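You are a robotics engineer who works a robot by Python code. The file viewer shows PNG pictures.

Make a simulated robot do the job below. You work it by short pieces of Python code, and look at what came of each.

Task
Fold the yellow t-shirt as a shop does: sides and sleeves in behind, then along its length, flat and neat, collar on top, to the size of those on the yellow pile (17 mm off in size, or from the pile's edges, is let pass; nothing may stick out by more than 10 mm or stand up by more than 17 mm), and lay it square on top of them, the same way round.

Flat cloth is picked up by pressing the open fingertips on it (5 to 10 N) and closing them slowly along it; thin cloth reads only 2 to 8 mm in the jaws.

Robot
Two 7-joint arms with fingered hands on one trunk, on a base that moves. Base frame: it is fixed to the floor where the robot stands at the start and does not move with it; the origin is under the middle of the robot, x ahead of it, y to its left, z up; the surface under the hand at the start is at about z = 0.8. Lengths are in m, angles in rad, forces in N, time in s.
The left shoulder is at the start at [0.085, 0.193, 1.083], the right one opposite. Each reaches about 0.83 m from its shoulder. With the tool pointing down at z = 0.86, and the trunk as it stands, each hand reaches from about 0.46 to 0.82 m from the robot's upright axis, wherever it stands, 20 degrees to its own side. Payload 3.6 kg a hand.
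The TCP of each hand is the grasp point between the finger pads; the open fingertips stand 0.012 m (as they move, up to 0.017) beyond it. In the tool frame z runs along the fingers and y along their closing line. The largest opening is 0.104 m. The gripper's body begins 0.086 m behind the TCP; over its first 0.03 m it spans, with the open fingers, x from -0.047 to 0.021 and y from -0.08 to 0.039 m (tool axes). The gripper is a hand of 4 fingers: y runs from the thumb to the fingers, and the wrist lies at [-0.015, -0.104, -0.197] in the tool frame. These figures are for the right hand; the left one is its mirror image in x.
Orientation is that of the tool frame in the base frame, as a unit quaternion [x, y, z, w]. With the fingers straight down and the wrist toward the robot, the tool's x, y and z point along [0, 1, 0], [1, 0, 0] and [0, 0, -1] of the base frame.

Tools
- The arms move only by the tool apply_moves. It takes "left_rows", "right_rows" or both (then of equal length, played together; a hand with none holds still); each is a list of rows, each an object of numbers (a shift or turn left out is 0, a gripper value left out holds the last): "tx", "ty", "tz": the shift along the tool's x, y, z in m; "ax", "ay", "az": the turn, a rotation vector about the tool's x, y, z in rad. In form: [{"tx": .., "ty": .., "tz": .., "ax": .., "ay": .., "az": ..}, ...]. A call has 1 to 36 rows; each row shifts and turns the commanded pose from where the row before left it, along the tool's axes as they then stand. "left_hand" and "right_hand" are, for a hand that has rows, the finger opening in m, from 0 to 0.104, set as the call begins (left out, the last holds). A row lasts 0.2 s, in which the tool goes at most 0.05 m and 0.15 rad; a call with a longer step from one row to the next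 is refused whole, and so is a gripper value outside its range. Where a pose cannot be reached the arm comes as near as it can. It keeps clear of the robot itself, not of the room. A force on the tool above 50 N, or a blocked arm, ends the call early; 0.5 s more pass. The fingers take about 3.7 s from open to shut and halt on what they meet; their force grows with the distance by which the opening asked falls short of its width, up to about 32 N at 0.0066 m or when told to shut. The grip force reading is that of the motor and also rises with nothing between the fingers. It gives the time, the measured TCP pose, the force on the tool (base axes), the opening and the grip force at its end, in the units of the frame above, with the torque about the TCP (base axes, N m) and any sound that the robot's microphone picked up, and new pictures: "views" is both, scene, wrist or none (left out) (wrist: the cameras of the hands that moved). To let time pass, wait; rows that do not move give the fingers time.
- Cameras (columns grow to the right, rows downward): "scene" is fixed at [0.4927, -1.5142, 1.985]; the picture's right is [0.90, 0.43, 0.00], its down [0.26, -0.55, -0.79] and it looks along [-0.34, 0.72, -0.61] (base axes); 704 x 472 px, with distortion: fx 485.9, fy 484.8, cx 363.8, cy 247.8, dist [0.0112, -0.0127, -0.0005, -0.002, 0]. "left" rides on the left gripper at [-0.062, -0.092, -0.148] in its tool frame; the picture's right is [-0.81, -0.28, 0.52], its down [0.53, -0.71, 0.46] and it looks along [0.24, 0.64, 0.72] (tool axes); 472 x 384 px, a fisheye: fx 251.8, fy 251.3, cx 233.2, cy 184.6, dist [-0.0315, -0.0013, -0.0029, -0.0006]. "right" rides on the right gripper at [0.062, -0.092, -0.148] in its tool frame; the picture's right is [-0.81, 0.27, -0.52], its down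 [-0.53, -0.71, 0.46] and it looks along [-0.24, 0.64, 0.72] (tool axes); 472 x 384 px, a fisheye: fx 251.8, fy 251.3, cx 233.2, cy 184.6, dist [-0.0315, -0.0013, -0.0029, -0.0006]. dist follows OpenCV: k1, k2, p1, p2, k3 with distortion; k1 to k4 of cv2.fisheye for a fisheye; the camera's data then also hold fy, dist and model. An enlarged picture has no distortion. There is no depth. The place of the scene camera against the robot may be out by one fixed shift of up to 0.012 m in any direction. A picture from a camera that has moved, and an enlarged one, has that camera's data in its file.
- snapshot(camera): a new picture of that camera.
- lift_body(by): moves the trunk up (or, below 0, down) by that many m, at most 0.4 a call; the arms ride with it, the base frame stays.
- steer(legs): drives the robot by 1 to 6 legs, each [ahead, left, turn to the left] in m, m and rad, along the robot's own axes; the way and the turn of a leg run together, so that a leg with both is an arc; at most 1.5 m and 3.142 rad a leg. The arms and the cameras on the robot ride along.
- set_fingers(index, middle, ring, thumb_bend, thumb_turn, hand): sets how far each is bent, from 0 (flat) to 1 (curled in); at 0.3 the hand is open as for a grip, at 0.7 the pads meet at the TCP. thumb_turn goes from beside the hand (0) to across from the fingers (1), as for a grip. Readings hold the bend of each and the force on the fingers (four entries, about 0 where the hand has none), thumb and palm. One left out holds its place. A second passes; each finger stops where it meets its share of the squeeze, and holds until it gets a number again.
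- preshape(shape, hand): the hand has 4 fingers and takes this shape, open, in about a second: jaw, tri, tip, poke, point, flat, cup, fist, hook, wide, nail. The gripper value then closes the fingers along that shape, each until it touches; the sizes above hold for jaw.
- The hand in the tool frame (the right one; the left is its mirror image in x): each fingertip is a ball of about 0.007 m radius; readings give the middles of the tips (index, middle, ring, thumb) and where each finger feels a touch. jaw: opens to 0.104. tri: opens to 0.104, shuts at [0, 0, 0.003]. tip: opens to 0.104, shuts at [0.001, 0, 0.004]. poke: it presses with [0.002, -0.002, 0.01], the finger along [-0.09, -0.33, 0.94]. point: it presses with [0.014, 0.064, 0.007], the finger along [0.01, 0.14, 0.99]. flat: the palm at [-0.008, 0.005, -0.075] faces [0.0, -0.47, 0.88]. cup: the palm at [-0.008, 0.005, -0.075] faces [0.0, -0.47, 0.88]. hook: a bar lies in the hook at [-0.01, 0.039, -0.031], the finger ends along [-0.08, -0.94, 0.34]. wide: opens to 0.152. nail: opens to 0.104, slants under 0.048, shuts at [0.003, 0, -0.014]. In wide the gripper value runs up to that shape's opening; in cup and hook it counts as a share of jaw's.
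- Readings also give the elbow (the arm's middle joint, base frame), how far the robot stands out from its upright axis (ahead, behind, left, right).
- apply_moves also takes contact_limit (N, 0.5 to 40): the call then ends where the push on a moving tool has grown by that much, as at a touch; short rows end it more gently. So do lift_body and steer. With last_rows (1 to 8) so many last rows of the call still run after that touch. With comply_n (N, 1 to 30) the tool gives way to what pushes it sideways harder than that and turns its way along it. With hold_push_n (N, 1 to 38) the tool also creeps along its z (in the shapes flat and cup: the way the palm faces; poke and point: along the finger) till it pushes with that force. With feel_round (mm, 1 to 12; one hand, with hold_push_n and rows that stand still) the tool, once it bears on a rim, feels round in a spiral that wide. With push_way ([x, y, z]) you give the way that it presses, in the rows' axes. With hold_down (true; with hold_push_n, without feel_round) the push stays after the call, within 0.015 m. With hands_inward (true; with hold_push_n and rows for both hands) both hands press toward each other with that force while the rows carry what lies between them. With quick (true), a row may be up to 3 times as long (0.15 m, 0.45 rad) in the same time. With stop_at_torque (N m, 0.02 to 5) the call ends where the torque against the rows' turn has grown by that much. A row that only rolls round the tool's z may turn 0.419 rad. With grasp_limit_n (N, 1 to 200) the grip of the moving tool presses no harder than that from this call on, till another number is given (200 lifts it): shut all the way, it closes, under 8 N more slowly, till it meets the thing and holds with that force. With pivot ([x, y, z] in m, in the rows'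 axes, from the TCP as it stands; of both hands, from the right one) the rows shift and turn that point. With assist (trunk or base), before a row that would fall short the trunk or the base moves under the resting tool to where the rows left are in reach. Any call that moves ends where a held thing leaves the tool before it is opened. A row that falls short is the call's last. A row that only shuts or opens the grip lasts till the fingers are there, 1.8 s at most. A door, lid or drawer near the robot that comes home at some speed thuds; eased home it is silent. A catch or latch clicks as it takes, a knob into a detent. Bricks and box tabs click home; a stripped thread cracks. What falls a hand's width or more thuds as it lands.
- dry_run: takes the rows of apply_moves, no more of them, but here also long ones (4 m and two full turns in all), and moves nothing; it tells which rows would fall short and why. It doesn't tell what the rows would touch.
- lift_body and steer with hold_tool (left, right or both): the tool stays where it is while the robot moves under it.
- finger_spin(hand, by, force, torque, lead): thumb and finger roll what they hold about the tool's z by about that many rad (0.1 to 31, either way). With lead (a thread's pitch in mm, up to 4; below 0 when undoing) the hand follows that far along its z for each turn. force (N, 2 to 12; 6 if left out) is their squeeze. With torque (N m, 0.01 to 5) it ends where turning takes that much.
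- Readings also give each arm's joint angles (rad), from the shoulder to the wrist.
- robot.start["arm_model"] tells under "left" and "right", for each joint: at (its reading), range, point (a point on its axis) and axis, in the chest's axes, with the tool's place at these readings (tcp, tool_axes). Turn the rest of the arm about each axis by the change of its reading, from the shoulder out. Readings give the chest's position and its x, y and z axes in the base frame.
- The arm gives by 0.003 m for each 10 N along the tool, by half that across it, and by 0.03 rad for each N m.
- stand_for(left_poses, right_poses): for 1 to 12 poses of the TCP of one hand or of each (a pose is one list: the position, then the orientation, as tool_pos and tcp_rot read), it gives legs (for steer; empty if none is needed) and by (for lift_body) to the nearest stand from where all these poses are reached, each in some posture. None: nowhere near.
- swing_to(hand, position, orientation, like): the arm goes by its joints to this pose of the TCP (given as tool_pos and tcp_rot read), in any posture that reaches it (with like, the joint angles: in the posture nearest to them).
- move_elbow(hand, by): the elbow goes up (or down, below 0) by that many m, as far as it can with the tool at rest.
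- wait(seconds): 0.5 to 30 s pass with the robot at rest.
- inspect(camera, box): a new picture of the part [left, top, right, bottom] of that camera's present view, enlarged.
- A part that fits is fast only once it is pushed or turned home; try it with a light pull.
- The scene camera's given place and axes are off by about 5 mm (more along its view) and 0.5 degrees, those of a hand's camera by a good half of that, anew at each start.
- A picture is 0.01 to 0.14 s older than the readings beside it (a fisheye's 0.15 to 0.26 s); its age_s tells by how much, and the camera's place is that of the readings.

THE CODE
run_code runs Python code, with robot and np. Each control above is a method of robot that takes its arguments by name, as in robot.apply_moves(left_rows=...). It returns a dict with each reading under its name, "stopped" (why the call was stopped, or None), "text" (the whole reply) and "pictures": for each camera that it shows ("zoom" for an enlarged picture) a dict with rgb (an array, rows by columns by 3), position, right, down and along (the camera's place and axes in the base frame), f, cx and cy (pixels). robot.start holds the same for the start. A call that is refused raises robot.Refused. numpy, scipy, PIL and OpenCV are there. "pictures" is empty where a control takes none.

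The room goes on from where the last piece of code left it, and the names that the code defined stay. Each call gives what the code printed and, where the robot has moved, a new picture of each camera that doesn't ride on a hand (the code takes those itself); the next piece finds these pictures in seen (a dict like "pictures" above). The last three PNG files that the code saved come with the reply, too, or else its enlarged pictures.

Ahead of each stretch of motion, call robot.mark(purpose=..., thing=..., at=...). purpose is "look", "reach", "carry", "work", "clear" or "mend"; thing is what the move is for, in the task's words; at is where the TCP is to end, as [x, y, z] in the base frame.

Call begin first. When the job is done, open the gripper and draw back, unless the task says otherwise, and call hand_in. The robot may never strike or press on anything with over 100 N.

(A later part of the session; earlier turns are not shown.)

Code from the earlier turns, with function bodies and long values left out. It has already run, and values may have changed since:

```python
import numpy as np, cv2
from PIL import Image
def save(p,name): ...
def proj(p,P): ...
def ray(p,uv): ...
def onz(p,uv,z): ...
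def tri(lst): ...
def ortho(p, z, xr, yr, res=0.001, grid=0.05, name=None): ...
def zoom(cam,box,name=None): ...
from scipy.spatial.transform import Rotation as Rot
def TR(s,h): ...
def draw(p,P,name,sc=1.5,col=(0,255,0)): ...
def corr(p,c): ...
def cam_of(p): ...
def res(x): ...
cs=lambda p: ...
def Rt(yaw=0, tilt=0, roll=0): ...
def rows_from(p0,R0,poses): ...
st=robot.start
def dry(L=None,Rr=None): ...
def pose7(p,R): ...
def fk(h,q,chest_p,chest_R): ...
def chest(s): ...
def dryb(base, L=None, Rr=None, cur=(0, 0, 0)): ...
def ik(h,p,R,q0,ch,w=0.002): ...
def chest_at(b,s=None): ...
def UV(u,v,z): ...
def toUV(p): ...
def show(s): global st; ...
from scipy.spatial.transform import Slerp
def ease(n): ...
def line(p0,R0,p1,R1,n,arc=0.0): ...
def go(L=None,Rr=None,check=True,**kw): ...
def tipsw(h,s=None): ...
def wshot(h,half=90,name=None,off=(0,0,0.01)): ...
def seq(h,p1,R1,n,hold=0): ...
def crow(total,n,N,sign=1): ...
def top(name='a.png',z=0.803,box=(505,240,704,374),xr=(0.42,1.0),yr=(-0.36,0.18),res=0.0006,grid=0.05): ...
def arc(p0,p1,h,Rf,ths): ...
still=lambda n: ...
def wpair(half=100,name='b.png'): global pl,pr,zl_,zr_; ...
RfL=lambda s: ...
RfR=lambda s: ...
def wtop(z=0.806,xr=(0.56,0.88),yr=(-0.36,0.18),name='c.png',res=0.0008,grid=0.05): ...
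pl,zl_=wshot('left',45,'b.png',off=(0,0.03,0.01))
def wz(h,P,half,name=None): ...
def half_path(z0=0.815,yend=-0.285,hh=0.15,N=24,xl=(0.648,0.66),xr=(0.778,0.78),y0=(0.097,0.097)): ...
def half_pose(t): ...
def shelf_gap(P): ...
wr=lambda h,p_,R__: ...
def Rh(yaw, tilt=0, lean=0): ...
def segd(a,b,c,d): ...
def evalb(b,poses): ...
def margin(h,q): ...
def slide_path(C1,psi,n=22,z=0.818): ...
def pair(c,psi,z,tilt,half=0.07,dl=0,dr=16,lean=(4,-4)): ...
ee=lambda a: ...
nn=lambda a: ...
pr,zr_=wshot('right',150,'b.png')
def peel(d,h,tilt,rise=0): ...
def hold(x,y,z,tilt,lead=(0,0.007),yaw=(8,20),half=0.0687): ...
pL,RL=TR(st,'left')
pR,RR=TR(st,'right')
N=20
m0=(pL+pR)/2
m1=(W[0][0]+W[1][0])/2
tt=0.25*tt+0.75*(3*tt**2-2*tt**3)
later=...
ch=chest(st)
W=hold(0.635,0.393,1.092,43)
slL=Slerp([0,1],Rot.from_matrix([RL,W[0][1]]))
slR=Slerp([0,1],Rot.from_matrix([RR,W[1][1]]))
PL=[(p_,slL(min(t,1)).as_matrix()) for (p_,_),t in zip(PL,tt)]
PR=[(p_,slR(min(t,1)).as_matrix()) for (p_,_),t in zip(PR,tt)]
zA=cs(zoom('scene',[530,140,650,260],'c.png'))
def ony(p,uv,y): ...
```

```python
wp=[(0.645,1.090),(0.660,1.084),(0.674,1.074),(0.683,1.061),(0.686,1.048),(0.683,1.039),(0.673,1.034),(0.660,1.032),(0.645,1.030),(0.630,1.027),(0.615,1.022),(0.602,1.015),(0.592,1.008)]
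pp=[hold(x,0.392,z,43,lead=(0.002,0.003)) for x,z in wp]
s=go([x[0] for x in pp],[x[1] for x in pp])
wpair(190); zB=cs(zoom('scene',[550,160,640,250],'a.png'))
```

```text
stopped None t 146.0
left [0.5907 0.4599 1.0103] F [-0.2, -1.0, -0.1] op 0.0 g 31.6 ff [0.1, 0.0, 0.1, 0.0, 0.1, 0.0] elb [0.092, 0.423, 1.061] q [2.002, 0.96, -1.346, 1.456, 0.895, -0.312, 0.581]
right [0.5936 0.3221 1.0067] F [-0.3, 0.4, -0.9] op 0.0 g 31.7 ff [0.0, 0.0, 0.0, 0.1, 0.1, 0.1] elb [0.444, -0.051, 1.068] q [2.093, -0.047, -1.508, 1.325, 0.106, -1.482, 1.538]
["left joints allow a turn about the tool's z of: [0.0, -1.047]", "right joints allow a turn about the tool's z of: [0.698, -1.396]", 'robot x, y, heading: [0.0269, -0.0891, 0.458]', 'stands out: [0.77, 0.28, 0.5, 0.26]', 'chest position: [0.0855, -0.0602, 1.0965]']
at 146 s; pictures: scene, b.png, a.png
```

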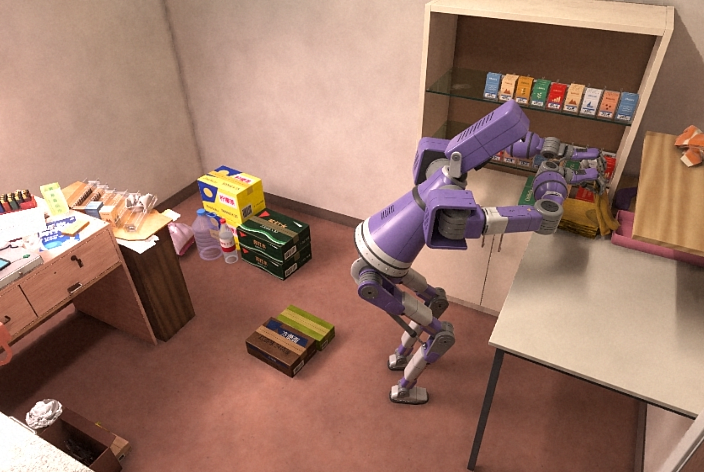

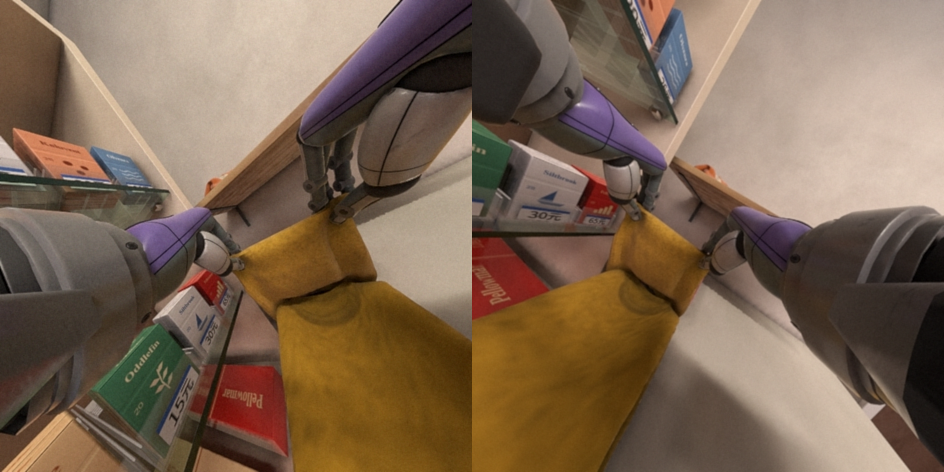

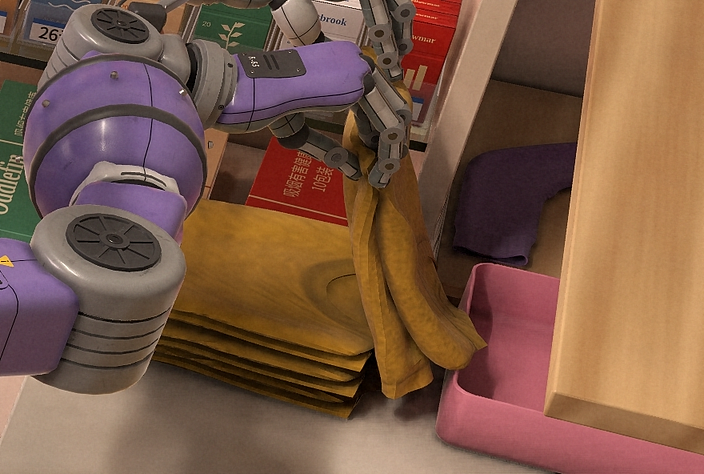

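```python
pp=[]
for t in ease(16):
    x=0.592+(0.468-0.592)*t; z=1.008+(0.897-1.008)*t**1.1
    pp.append(hold(x,0.392,z,43,lead=(0.002+0.004*t,0.003*(1-t))))
s=go([x[0] for x in pp],[x[1] for x in pp])
wpair(150); zB=cs(zoom('scene',[535,170,625,250],'a.png'))
ortho(zB,0.875,(0.40,0.72),(0.25,0.53),res=0.0005,grid=0.02,name='c.png');
```

```text
stopped None t 149.9
left [0.4649 0.461  0.8959] F [0.1, -0.9, 0.1] op 0.0 g 31.6 ff [0.1, 0.1, 0.1, 0.1, 0.1, 0.1] elb [-0.032, 0.418, 1.0] q [1.211, 1.246, -0.801, 1.794, 0.328, -0.162, 0.974]
right [0.471  0.3241 0.8968] F [-0.3, 0.2, -0.9] op 0.0 g 31.8 ff [0.0, 0.0, 0.1, 0.1, 0.0, 0.0] elb [0.403, -0.027, 0.981] q [1.806, -0.178, -1.609, 1.47, -0.169, -1.745, 1.644]
["left joints allow a turn about the tool's z of: [0.175, -1.047]", "right joints allow a turn about the tool's z of: [0.524, -1.92]", 'robot x, y, heading: [0.0269, -0.0891, 0.458]', 'stands out: [0.66, 0.28, 0.55, 0.26]', 'chest position: [0.0855, -0.0601, 1.0961]']
at 151 s; pictures: scene, b.png, a.png, c.png
```

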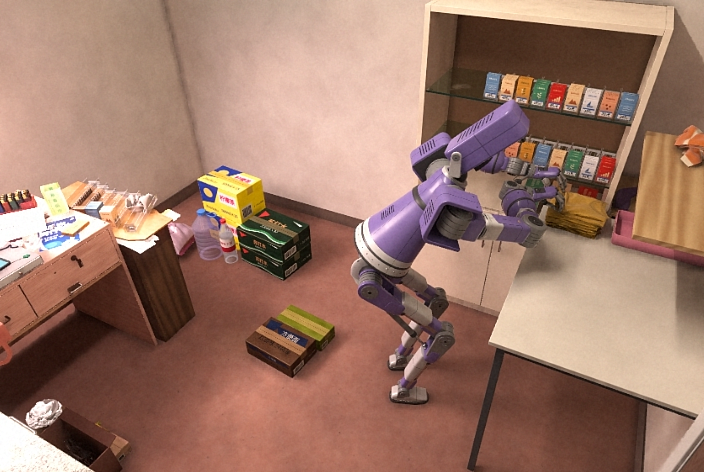

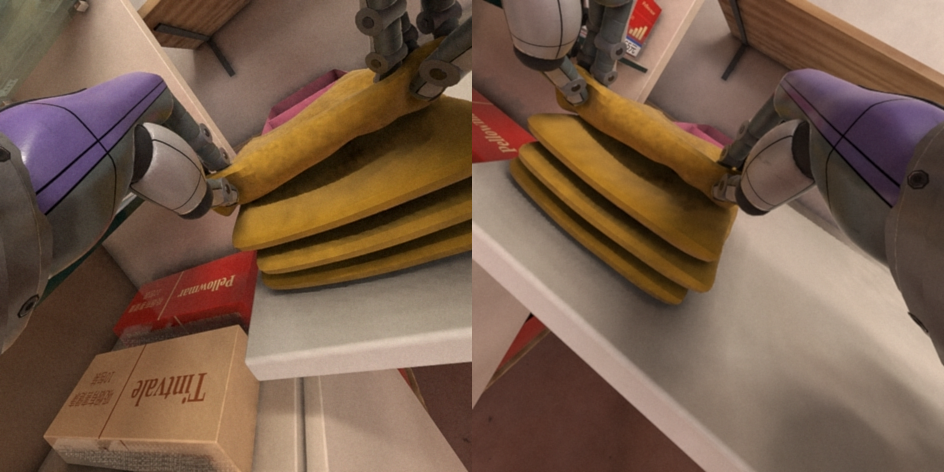

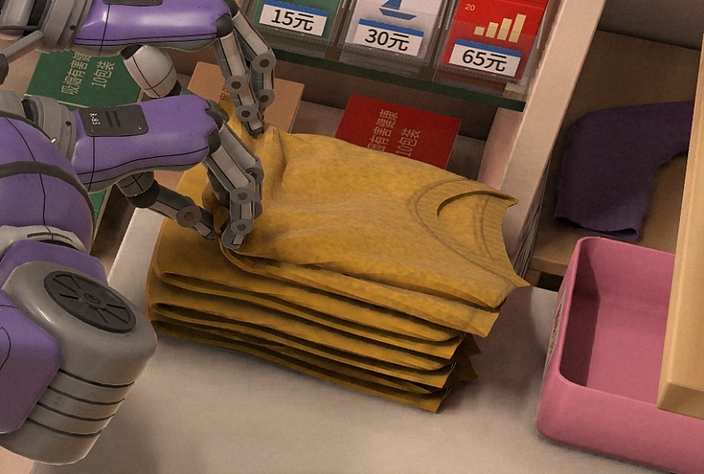

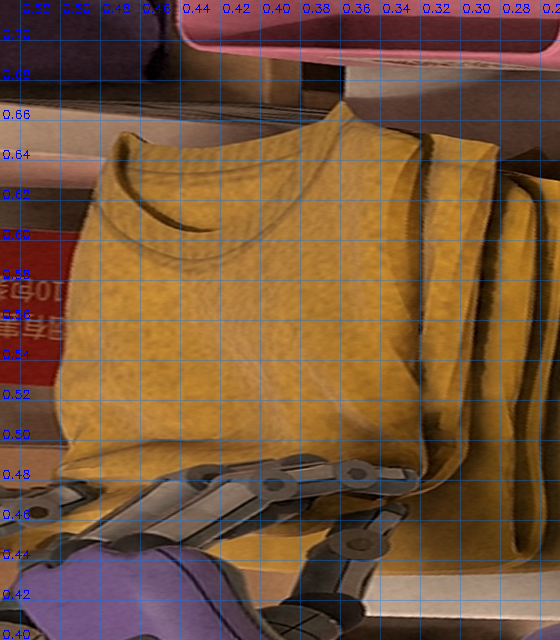

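```python
zB=cs(zoom('scene',[572,185,614,240],'a.png'))
zL=wz('left',[0.50,0.42,0.87],100,'b.png'); zR=wz('right',[0.50,0.36,0.87],100,'c.png')
```

```text
at 151 s; pictures: a.png, b.png, c.png
```

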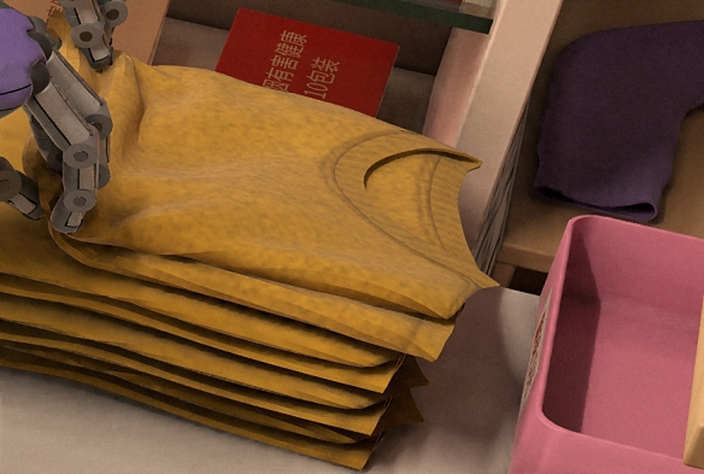

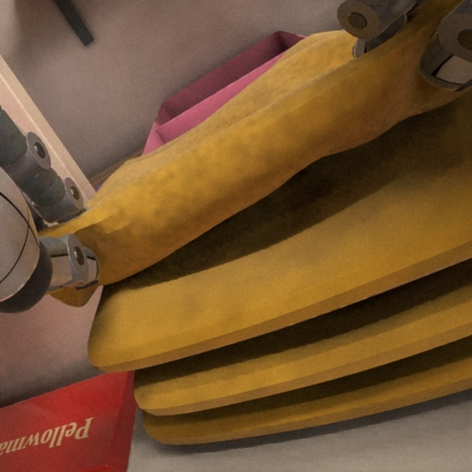

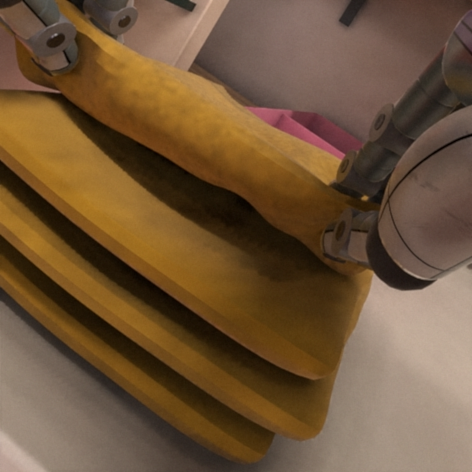

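```python
pL,RL=TR(st,'left');pR,RR=TR(st,'right')
s=go(line(pL,RL,[0.4535,0.460,0.885],Rh(6,43,0),7),line(pR,RR,[0.449,0.3225,0.885],Rh(17,43,-2),7))
wpair(150); zB=cs(zoom('scene',[535,170,625,250],'a.png'))
ortho(zB,0.88,(0.40,0.72),(0.25,0.53),res=0.0005,grid=0.02,name='c.png');
```

```text
stopped None t 153.1
left [0.454  0.4601 0.8857] F [0.5, -1.0, 1.9] op 0.0 g 31.9 ff [0.0, 0.1, 0.0, 0.1, 0.0, 0.1] elb [-0.041, 0.417, 1.002] q [1.155, 1.271, -0.778, 1.787, 0.316, -0.087, 0.979]
right [0.4493 0.3216 0.885 ] F [0.4, 1.2, -0.5] op 0.0 g 31.3 ff [0.0, 0.1, 0.0, 0.0, 0.0, 0.1] elb [0.382, -0.015, 0.961] q [1.728, -0.243, -1.587, 1.433, -0.251, -1.826, 1.623]
["left joints allow a turn about the tool's z of: [5.061, -0.873]", "right joints allow a turn about the tool's z of: [0.349, -2.967]", 'robot x, y, heading: [0.0269, -0.0891, 0.458]', 'stands out: [0.65, 0.28, 0.55, 0.26]', 'chest position: [0.0856, -0.0602, 1.0956]']
at 153 s; pictures: scene, b.png, a.png, c.png
```

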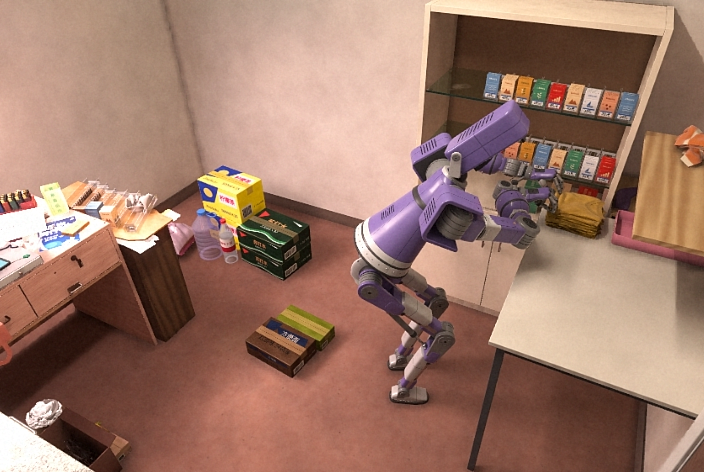

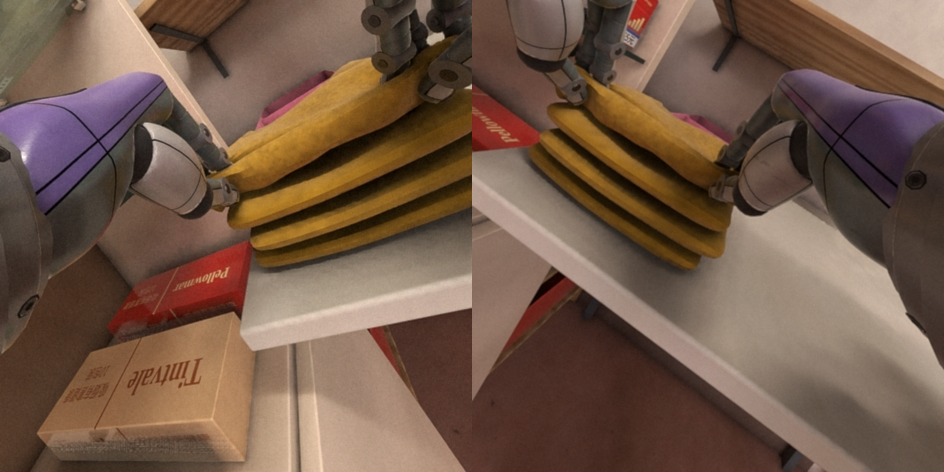

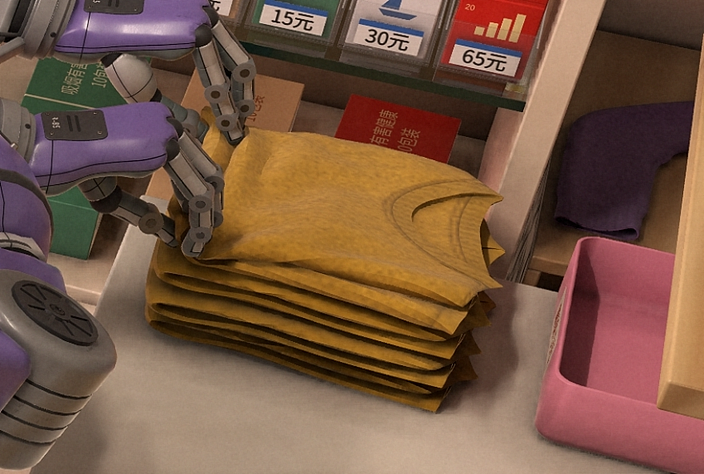

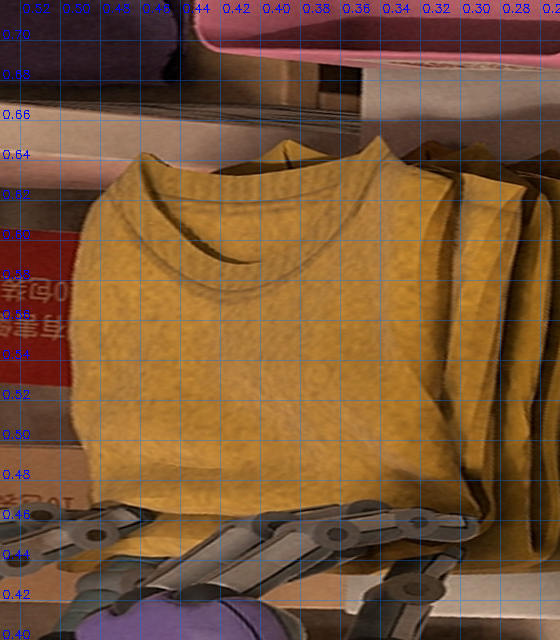

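```python
robot.mark(purpose='clear',thing='folded yellow t-shirt on the pile',at=[0.425,0.32,0.91])
pL,RL=TR(st,'left');pR,RR=TR(st,'right')
def rel(p_,R__):
    a=p_+R__[:,1]*0.012+np.array([0,0,0.001])
    out=[(p_+(a-p_)*t,R__) for t in np.arange(1,7)/6]
    b=a+np.array([-0.032,0,0.010])
    return out+line(a,R__,b,R__,5)
s=go(rel(pL,RL),rel(pR,RR),left_hand=0.032,right_hand=0.032)
wpair(130); zB=cs(zoom('scene',[535,170,625,250],'a.png'))
```

```text
stopped None t 156.1
left [0.431  0.4606 0.9045] F [-0.1, 0.1, 0.1] op 0.0303 g 0.0 ff [0.0, 0.0, 0.1, 0.1, 0.0, 0.0] elb [-0.064, 0.416, 1.021] q [1.045, 1.361, -0.663, 1.866, 0.314, -0.084, 1.03]
right [0.4257 0.3245 0.9039] F [-0.8, -0.7, -0.9] op 0.0333 g 0.0 ff [0.1, 0.1, 0.0, 0.0, 0.0, 0.0] elb [0.373, -0.005, 0.966] q [1.735, -0.288, -1.564, 1.459, -0.257, -1.89, 1.583]
["left joints allow a turn about the tool's z of: [0.0, -0.873]", "right joints allow a turn about the tool's z of: [0.349, -2.967]", 'robot x, y, heading: [0.0269, -0.0891, 0.458]', 'stands out: [0.64, 0.28, 0.56, 0.26]', 'chest position: [0.0856, -0.0601, 1.0956]']
at 156 s; pictures: scene, b.png, a.png
```

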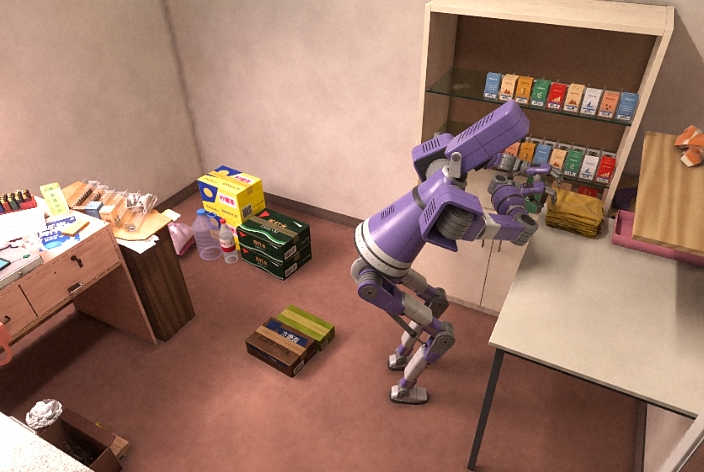

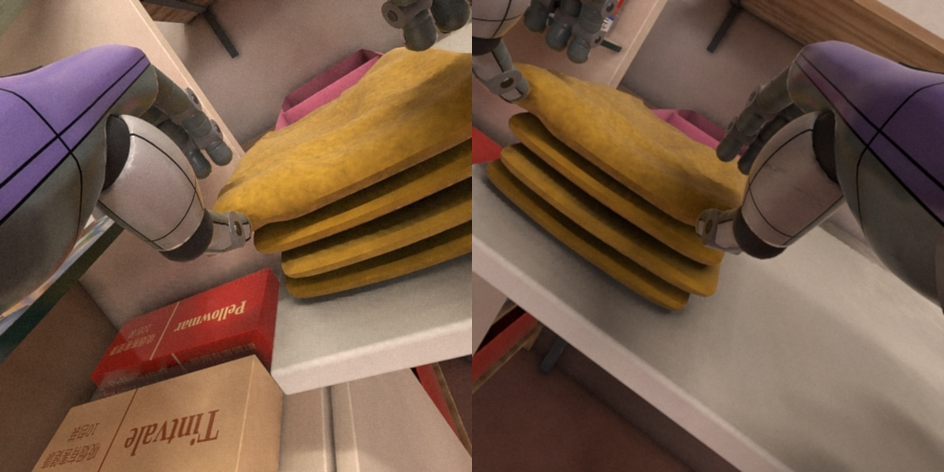

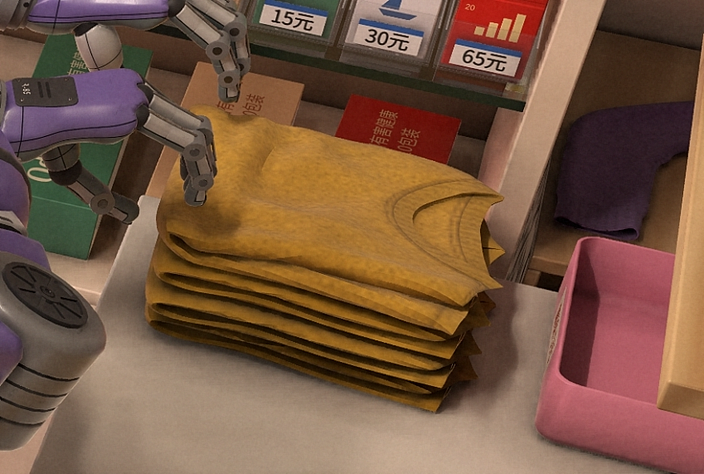

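```python
robot.mark(purpose='clear',thing='folded yellow t-shirt on the pile',at=[0.45,0.21,1.0])
pL,RL=TR(st,'left');pR,RR=TR(st,'right')
PL=line(pL,RL,[0.42,0.44,1.02],Rh(12,15,0),10); PR=line(pR,RR,[0.45,0.21,1.0],Rh(25,10,0),10,arc=0.01)
PL=[(p_+[-0.008*np.sin(np.pi*(i+1)/10),0,0],R__) for i,(p_,R__) in enumerate(PL)]
q,e,P=ik('left',*PL[-1],np.array(st['left_joint angles']),chest(st)); print(P[3],P[5])
s=go(PL,PR)
zS=cs(zoom('scene',[535,175,620,245],'a.png'))
zR=wz('right',[0.54,0.39,0.87],100,'b.png'); zL=wz('left',[0.54,0.39,0.87],100,'c.png')
```

```text
[0.0147 0.431  1.0439] [0.2682 0.4231 1.1835]
stopped None t 158.6
left [0.4194 0.4401 1.0201] F [-0.3, 0.2, -0.1] op 0.0314 g 0.0 ff [0.1, 0.0, 0.1, 0.0, 0.0, 0.0] elb [-0.004, 0.433, 1.083] q [2.054, 1.271, -1.119, 1.862, 1.325, -1.061, 0.384]
right [0.4499 0.2093 1.0007] F [0.0, 0.0, -0.5] op 0.0333 g 0.1 ff [0.1, 0.0, 0.0, 0.0, 0.1, 0.0] elb [0.473, -0.104, 1.098] q [2.18, 0.141, -1.288, 1.878, 0.82, -1.89, 1.503]
["left joints allow a turn about the tool's z of: [2.793, -3.142]", "right joints allow a turn about the tool's z of: [1.92, -3.142]", 'robot x, y, heading: [0.0269, -0.0891, 0.458]', 'stands out: [0.64, 0.28, 0.55, 0.27]', 'chest position: [0.0859, -0.0599, 1.0934]']
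at 159 s; pictures: scene, a.png, b.png, c.png
```

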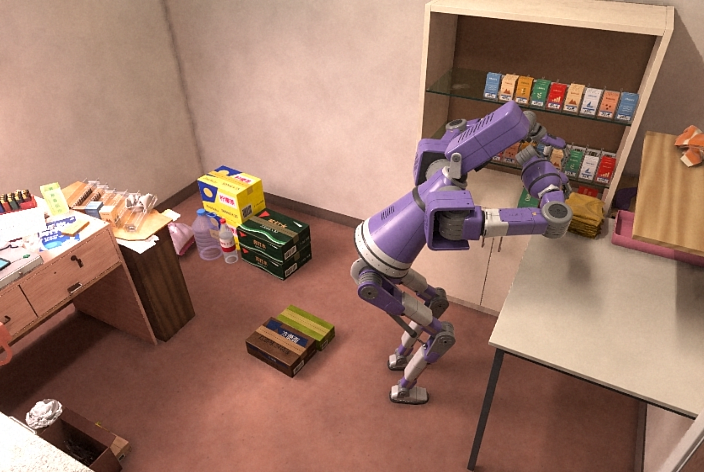

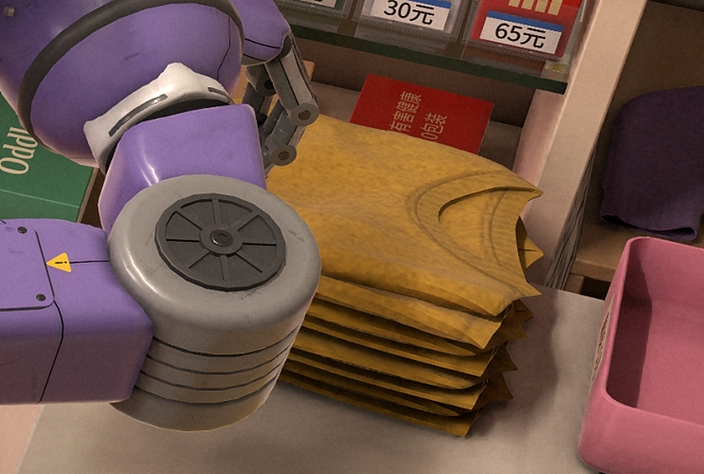

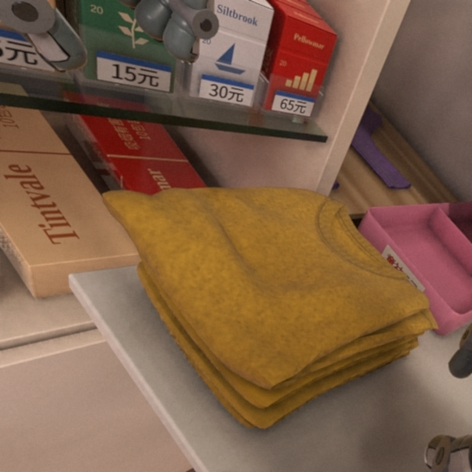

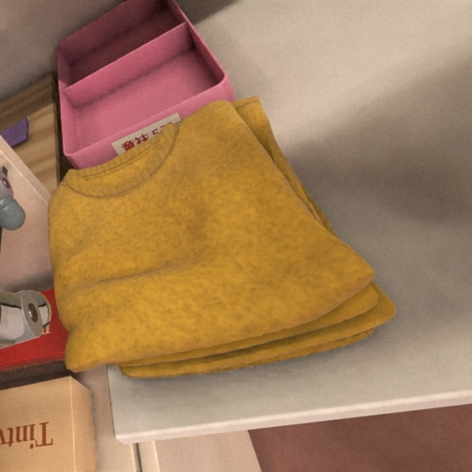

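```python
for n,v in dict(foldL=[(zL,(68,368)),(zR,(103,194))],foldR=[(zL,(374,275)),(zR,(270,388))],hemR=[(zL,(259,97)),(zR,(437,327)),(zS,(484,348))],shR=[(zL,(228,102)),(zR,(429,305)),(zS,(503,314))],colL=[(zL,(68,170)),(zS,(543,192))],colR=[(zL,(172,122)),(zS,(541,293))],pile2R=[(zL,(396,312)),(zR,(262,410))]).items(): print(n,*tri(v))
zR2=wz('right',[0.53,0.39,0.875],72); zL2=wz('left',[0.53,0.39,0.875],72)
xr,yr,rs=(0.40,0.68),(0.27,0.53),0.001
zs_=np.arange(0.85,0.912,0.001); cost=[]
def hp(im):
    g=im.astype(np.float32).mean(-1); g=cv2.GaussianBlur(g,(0,0),1.0)-cv2.GaussianBlur(g,(0,0),4); return g
for z in zs_:
    a=hp(ortho(zL2,z,xr,yr,res=rs,grid=0)); b=hp(ortho(zR2,z,xr,yr,res=rs,grid=0))
    G=lambda x:cv2.GaussianBlur(x,(0,0),8)
    cost.append(G(a*b)/np.sqrt(G(a*a)*G(b*b)+1e-6))
cost=np.array(cost); H=zs_[cost.argmax(0)]; C=cost.max(0)
print('      y:',' '.join('%4.0f'%(1000*(yr[1]-j*rs)) for j in range(40,240,15)))
for i in range(30,255,15): print('x %.3f '%(xr[1]-i*rs),' '.join(('%4.0f'%(1000*H[i,j]) if C[i,j]>0.45 else '   .') for j in range(40,240,15)))
ims=[]
for q in (zL,zR):
    ortho(q,0.877,(0.40,0.68),(0.26,0.53),res=0.0005,grid=0.02,name='_.bmp'); ims.append(np.array(Image.open('_.bmp')))
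Image.fromarray(np.hstack(ims)).save('a.png'); save(zL2,'b.png'); save(zR2,'c.png')
```

```text
foldL [0.424  0.4805 0.8925] [np.float64(0.0006), np.float64(0.0006)]
foldR [0.434  0.3007 0.8904] [np.float64(0.0017), np.float64(0.0017)]
hemR [0.6284 0.2857 0.8697] [np.float64(0.0017), np.float64(0.0018), np.float64(0.0006)]
shR [0.6327 0.3099 0.8783] [np.float64(0.0021), np.float64(0.0018), np.float64(0.0018)]
colL [0.6462 0.474  0.8727] [np.float64(0.001), np.float64(0.001)]
colR [0.6531 0.3579 0.869 ] [np.float64(0.0011), np.float64(0.0011)]
pile2R [0.429  0.2973 0.8641] [np.float64(0.0019), np.float64(0.0019)]
      y:  490  475  460  445  430  415  400  385  370  355  340  325  310  295
x 0.650     .    .    .    .    .    .    .    .    .    .    .    .    .    .
x 0.635     .    .    .    .    .    .    .    .    .    .    .    .    .    .
x 0.620     .    .    .  883    .    .    .    .  872  872    .    .    .    .
x 0.605     .    .  882    .  893    .    .  871  872  873    .    .    .    .
x 0.590     .  882  883  884    .    .  867  872  874    .    .  886    .    .
x 0.575     .    .  884  885  888    .    .    .    .    .    .    .    .    .
x 0.560     .    .    .    .  890    .    .    .    .    .    .  888  888    .
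x 0.545     .  884    .    .    .    .    .    .    .    .    .  887  888  861
x 0.530     .  884  886    .    .    .    .    .    .    .    .    .  889    .
x 0.515     .  886  888  890    .    .    .    .  892    .    .    .    .    .
x 0.500     .  887  887  889  889  885    .  884    .    .    .    .    .    .
x 0.485     .  887    .  892  892    .    .    .    .    .    .    .  894    .
x 0.470     .    .  896  898  900  908  912    .    .    .    .    .    .    .
x 0.455     .    .  897  897  897  897    .    .    .    .    .    .    .    .
x 0.440     .  850  853  860    .  896  891  890    .    .    .    .    .    .
at 159 s; pictures: a.png, b.png, c.png
```

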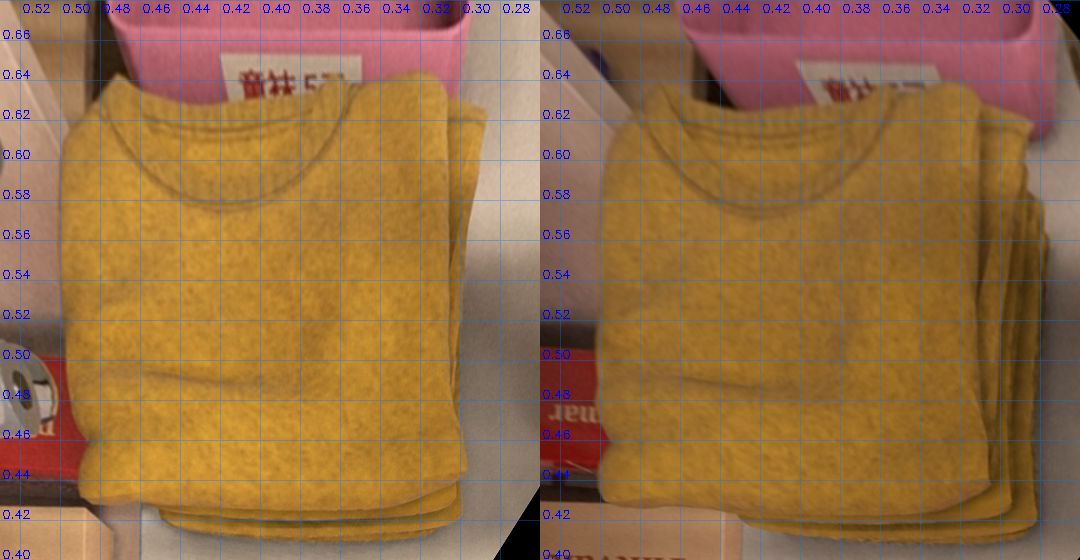

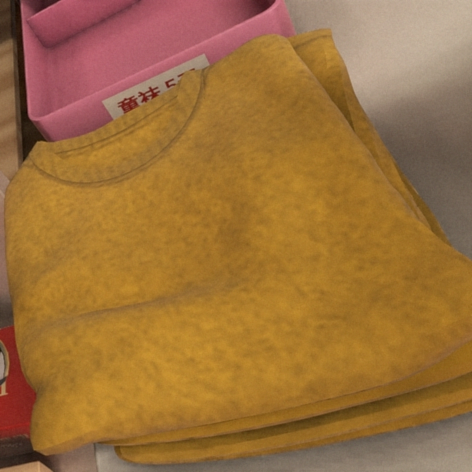

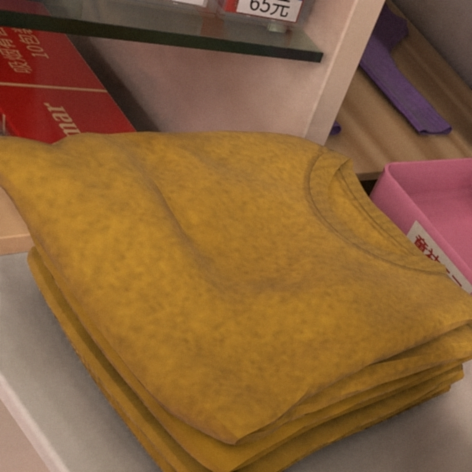

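```python
lowL,lowR=zl_,zr_
def recam(h,half,pos,R):
    _,z=wshot(h,half); p0,R0=TR(st,h); q=dict(z); Q=R@R0.T
    q['position']=np.array(pos)+Q@(z['position']-p0)
    for k in('right','down','along'): q[k]=Q@z[k]
    return q
oL=recam('left',190,[0.5907,0.4599,1.0103],Rh(8,43,0)); oR=recam('right',190,[0.5936,0.3221,1.0067],Rh(20,43,-2))
print(oL['position'],oR['position'])
for z in (0.85,0.86):
    print(z,'L cam left edge',[onz(oL,uv,z)[:2] for uv in [(279,305),(281,400),(293,470)]],'right edge',[onz(oL,uv,z)[:2] for uv in [(385,281),(430,327),(471,370)]])
    print(z,'R cam left edge',[onz(oR,uv,z)[:2] for uv in [(133,270),(60,298),(1,322)]],'right edge',[onz(oR,uv,z)[:2] for uv in [(208,316),(165,395),(123,470)]])
big=lambda q:cv2.resize(q['rgb'],None,fx=2,fy=2,interpolation=cv2.INTER_CUBIC)
Image.fromarray(big(lowL)).save('a.png');Image.fromarray(big(lowR)).save('b.png')
zS=cs(zoom('scene',[578,190,612,242],'c.png'))
```

```text
[0.4319 0.3743 1.0556] [0.4118 0.3205 1.0548]
0.85 L cam left edge [array([0.6428, 0.469 ]), array([0.513 , 0.4803]), array([0.4762, 0.4736])] right edge [array([0.6324, 0.2913]), array([0.566 , 0.3053]), array([0.5339, 0.3126])]
0.85 R cam left edge [array([0.6134, 0.4896]), array([0.5187, 0.4812]), array([0.4834, 0.4766])] right edge [array([0.6383, 0.3003]), array([0.5182, 0.3018]), array([0.4782, 0.3031])]
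0.86 L cam left edge [array([0.6325, 0.4644]), array([0.5091, 0.4751]), array([0.4741, 0.4688])] right edge [array([0.6226, 0.2954]), array([0.5595, 0.3087]), array([0.5289, 0.3156])]
0.86 R cam left edge [array([0.6036, 0.4813]), array([0.5135, 0.4734]), array([0.4799, 0.469 ])] right edge [array([0.6272, 0.3013]), array([0.513 , 0.3028]), array([0.475, 0.304])]
at 159 s; pictures: a.png, b.png, c.png
```

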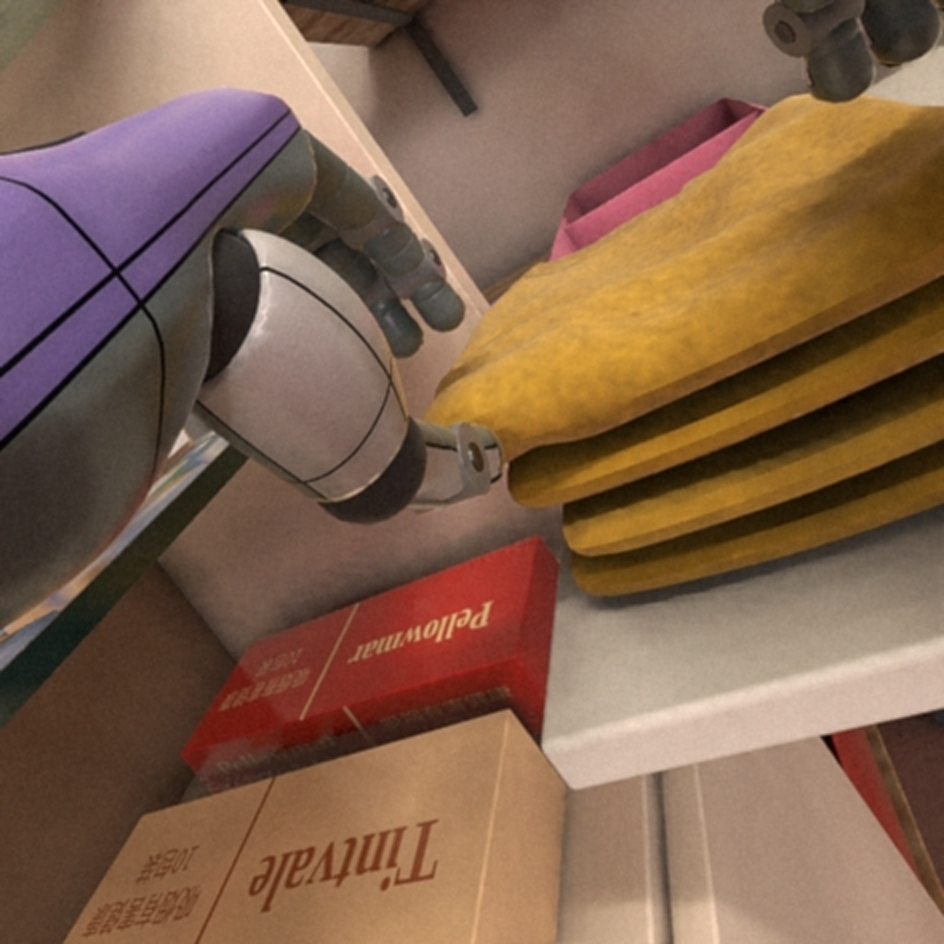

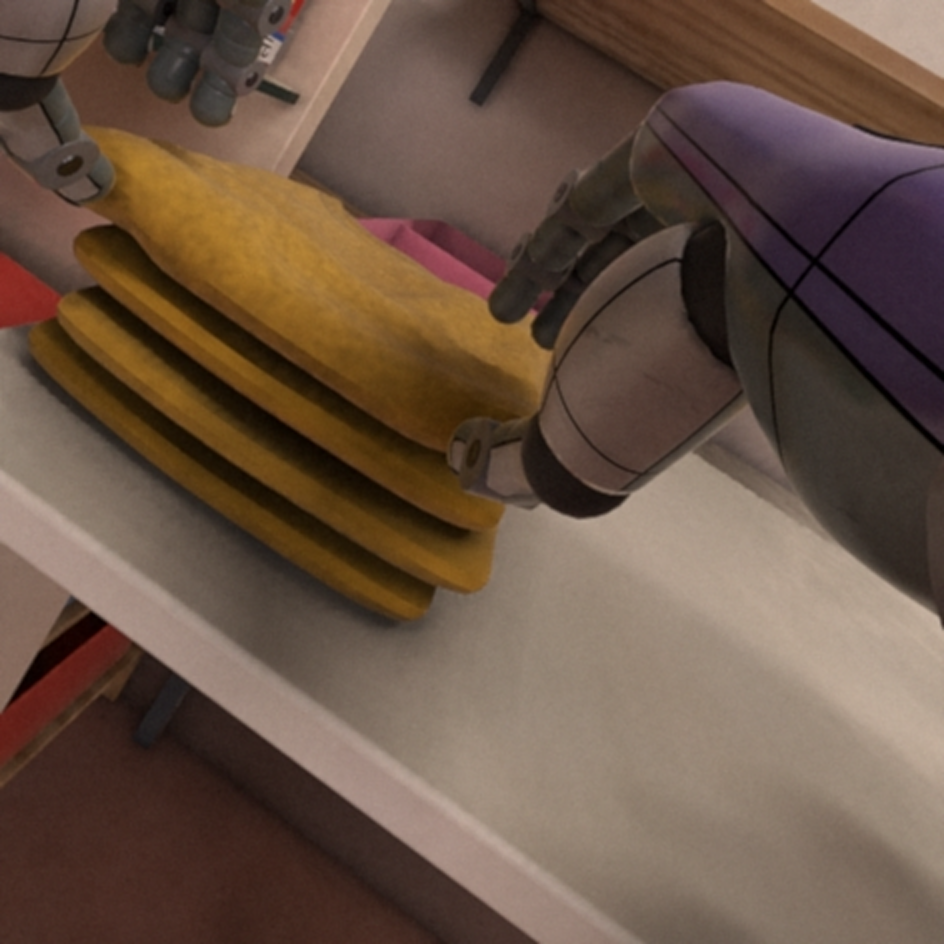

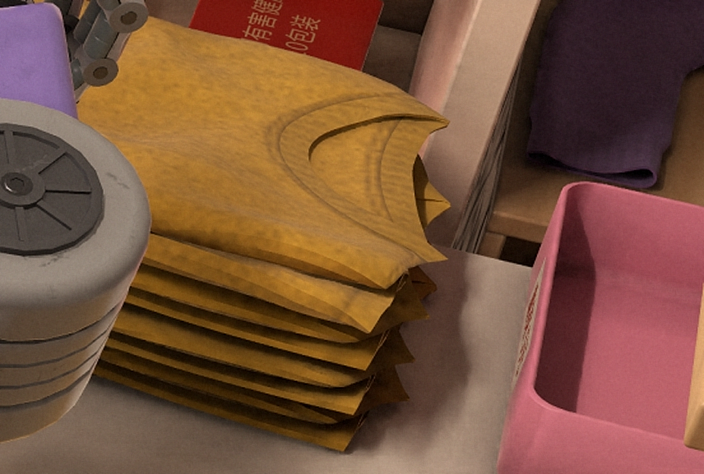

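```python
robot.mark(purpose='mend',thing='upper half of the yellow t-shirt, askew on the pile',at=[0.575,0.332,0.884])
pL,RL=TR(st,'left');pR,RR=TR(st,'right')
Rl=Rh(6,-7,0); T=np.array([0.577,0.333,0.905])
PL=line(pL,RL,pL+[0.02,0,0],RL,3); PL+=line(*PL[-1],T,Rl,12,arc=0.025)
PR=line(pR,RR,[0.545,0.165,0.895],Rh(50,35,0),13); PR+=[PR[-1]]*2
s=go(PL,PR,right_hand=0.012)
s=go(line(*TR(st,'left'),[0.577,0.333,0.876],Rl,6),None,contact_limit=0.8)
print(tipsw('left'))
zS=cs(zoom('scene',[570,190,612,242],'a.png')); zL=wz('left',[0.58,0.33,0.875],80,'b.png'); zR=wz('right',[0.58,0.31,0.87],80,'c.png')
```

```text
stopped None t 161.9
left [0.5774 0.3321 0.904 ] F [0.0, -0.5, 0.3] op 0.0314 g 0.0 ff [0.0, 0.0, 0.1, 0.1, 0.0, 0.0] elb [0.213, 0.364, 1.066] q [2.066, 0.529, -1.3, 1.197, 1.26, -1.251, 0.3]
right [0.5452 0.1651 0.8938] F [-0.4, -0.4, -0.6] op 0.0118 g 0.0 ff [0.0, 0.0, 0.1, 0.1, 0.0, 0.1] elb [0.486, -0.279, 1.015] q [1.885, 0.703, -1.567, 2.115, 0.08, -1.021, 1.421]
["left joints allow a turn about the tool's z of: [0.873, -1.571]", "right joints allow a turn about the tool's z of: [1.92, -3.84]", 'robot x, y, heading: [0.0269, -0.0891, 0.458]', 'stands out: [0.75, 0.28, 0.4, 0.43]', 'chest position: [0.0859, -0.0601, 1.0947]']
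stopped stopped in row 6 (left hand): the force on the tool changed by as much as was asked; the commanded pose now lies on the row's line, as far along as the tool got t 163.6
left [0.5767 0.333  0.8863] F [-0.3, -0.2, 1.1] op 0.0322 g 0.2 ff [0.0, 0.0, 0.1, 0.0, 0.1, 0.1] elb [0.21, 0.366, 1.056] q [2.028, 0.539, -1.297, 1.21, 1.239, -1.22, 0.314]
right [0.5449 0.1652 0.894 ] F [-0.6, -0.4, -0.5] op 0.0118 g 0.1 ff [0.1, 0.1, 0.1, 0.0, 0.1, 0.1] elb [0.486, -0.279, 1.015] q [1.885, 0.703, -1.567, 2.115, 0.08, -1.021, 1.421]
["left joints allow a turn about the tool's z of: [0.873, -1.571]", 'robot x, y, heading: [0.0269, -0.0891, 0.458]', 'stands out: [0.75, 0.28, 0.4, 0.43]', 'chest position: [0.0856, -0.0601, 1.0947]', "stopped in row 6 (left hand): the force on the tool changed by as much as was asked; the commanded pose now lies on the row's line, as far along as the tool got"]
[[0.5998 0.3291 0.8802]
 [0.598  0.346  0.8792]
 [0.5969 0.3623 0.8831]
 [0.5528 0.33   0.886 ]]
at 164 s; pictures: scene, a.png, b.png, c.png
```

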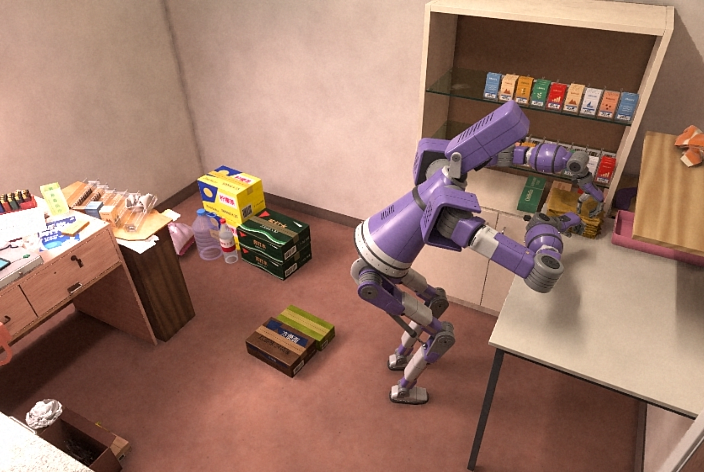

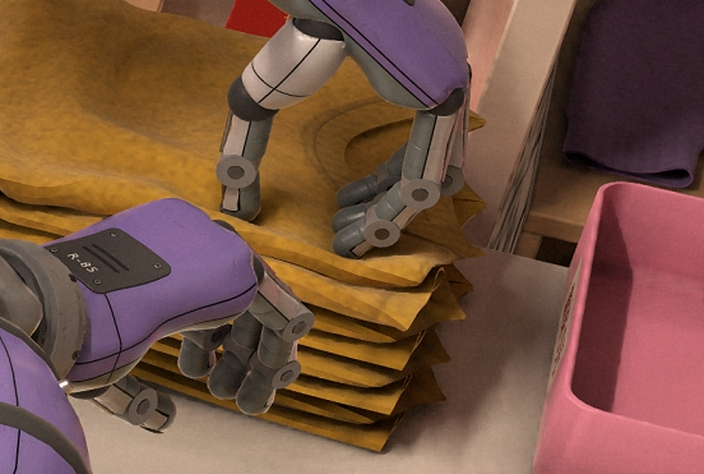

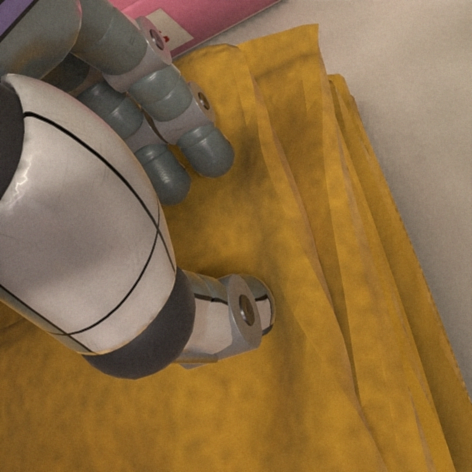

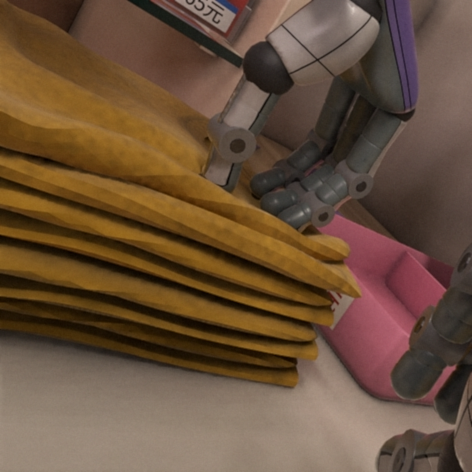

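```python
print('hemR',tri([(zL,(317,25)),(zR,(361,295)),(zS,(404,332))])); print('shR',tri([(zL,(238,47)),(zR,(349,250))])); print('pile',tri([(zL,(338,76)),(zR,(318,354))]))
p0,R0=TR(st,'left')
s=go(line(p0,R0,p0+[-0.001,-0.011,0],R0,5),None)
zS2=cs(zoom('scene',[570,190,612,242],'a.png')); zL2=wz('left',[0.58,0.32,0.875],80,'b.png'); zR2=wz('right',[0.58,0.31,0.87],80,'c.png')
```

```text
hemR (array([0.6278, 0.2859, 0.8701]), [np.float64(0.0014), np.float64(0.0019), np.float64(0.0016)])
shR (array([0.6248, 0.3096, 0.8845]), [np.float64(0.0014), np.float64(0.0014)])
pile (array([0.6325, 0.2919, 0.8267]), [np.float64(0.001), np.float64(0.001)])
stopped None t 165.0
left [0.5756 0.3222 0.8868] F [0.0, 0.5, 1.0] op 0.0322 g 0.1 ff [0.1, 0.0, 0.0, 0.0, 0.1, 0.0] elb [0.21, 0.365, 1.055] q [2.026, 0.538, -1.3, 1.246, 1.225, -1.229, 0.354]
right [0.5449 0.1653 0.894 ] F [-0.5, -0.4, -0.8] op 0.0118 g 0.1 ff [0.0, 0.0, 0.0, 0.0, 0.0, 0.1] elb [0.486, -0.279, 1.015] q [1.885, 0.703, -1.567, 2.115, 0.08, -1.021, 1.421]
["left joints allow a turn about the tool's z of: [0.873, -1.571]", 'robot x, y, heading: [0.0269, -0.0891, 0.458]', 'stands out: [0.74, 0.28, 0.4, 0.43]', 'chest position: [0.0857, -0.06, 1.0947]']
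at 165 s; pictures: scene, a.png, b.png, c.png
```

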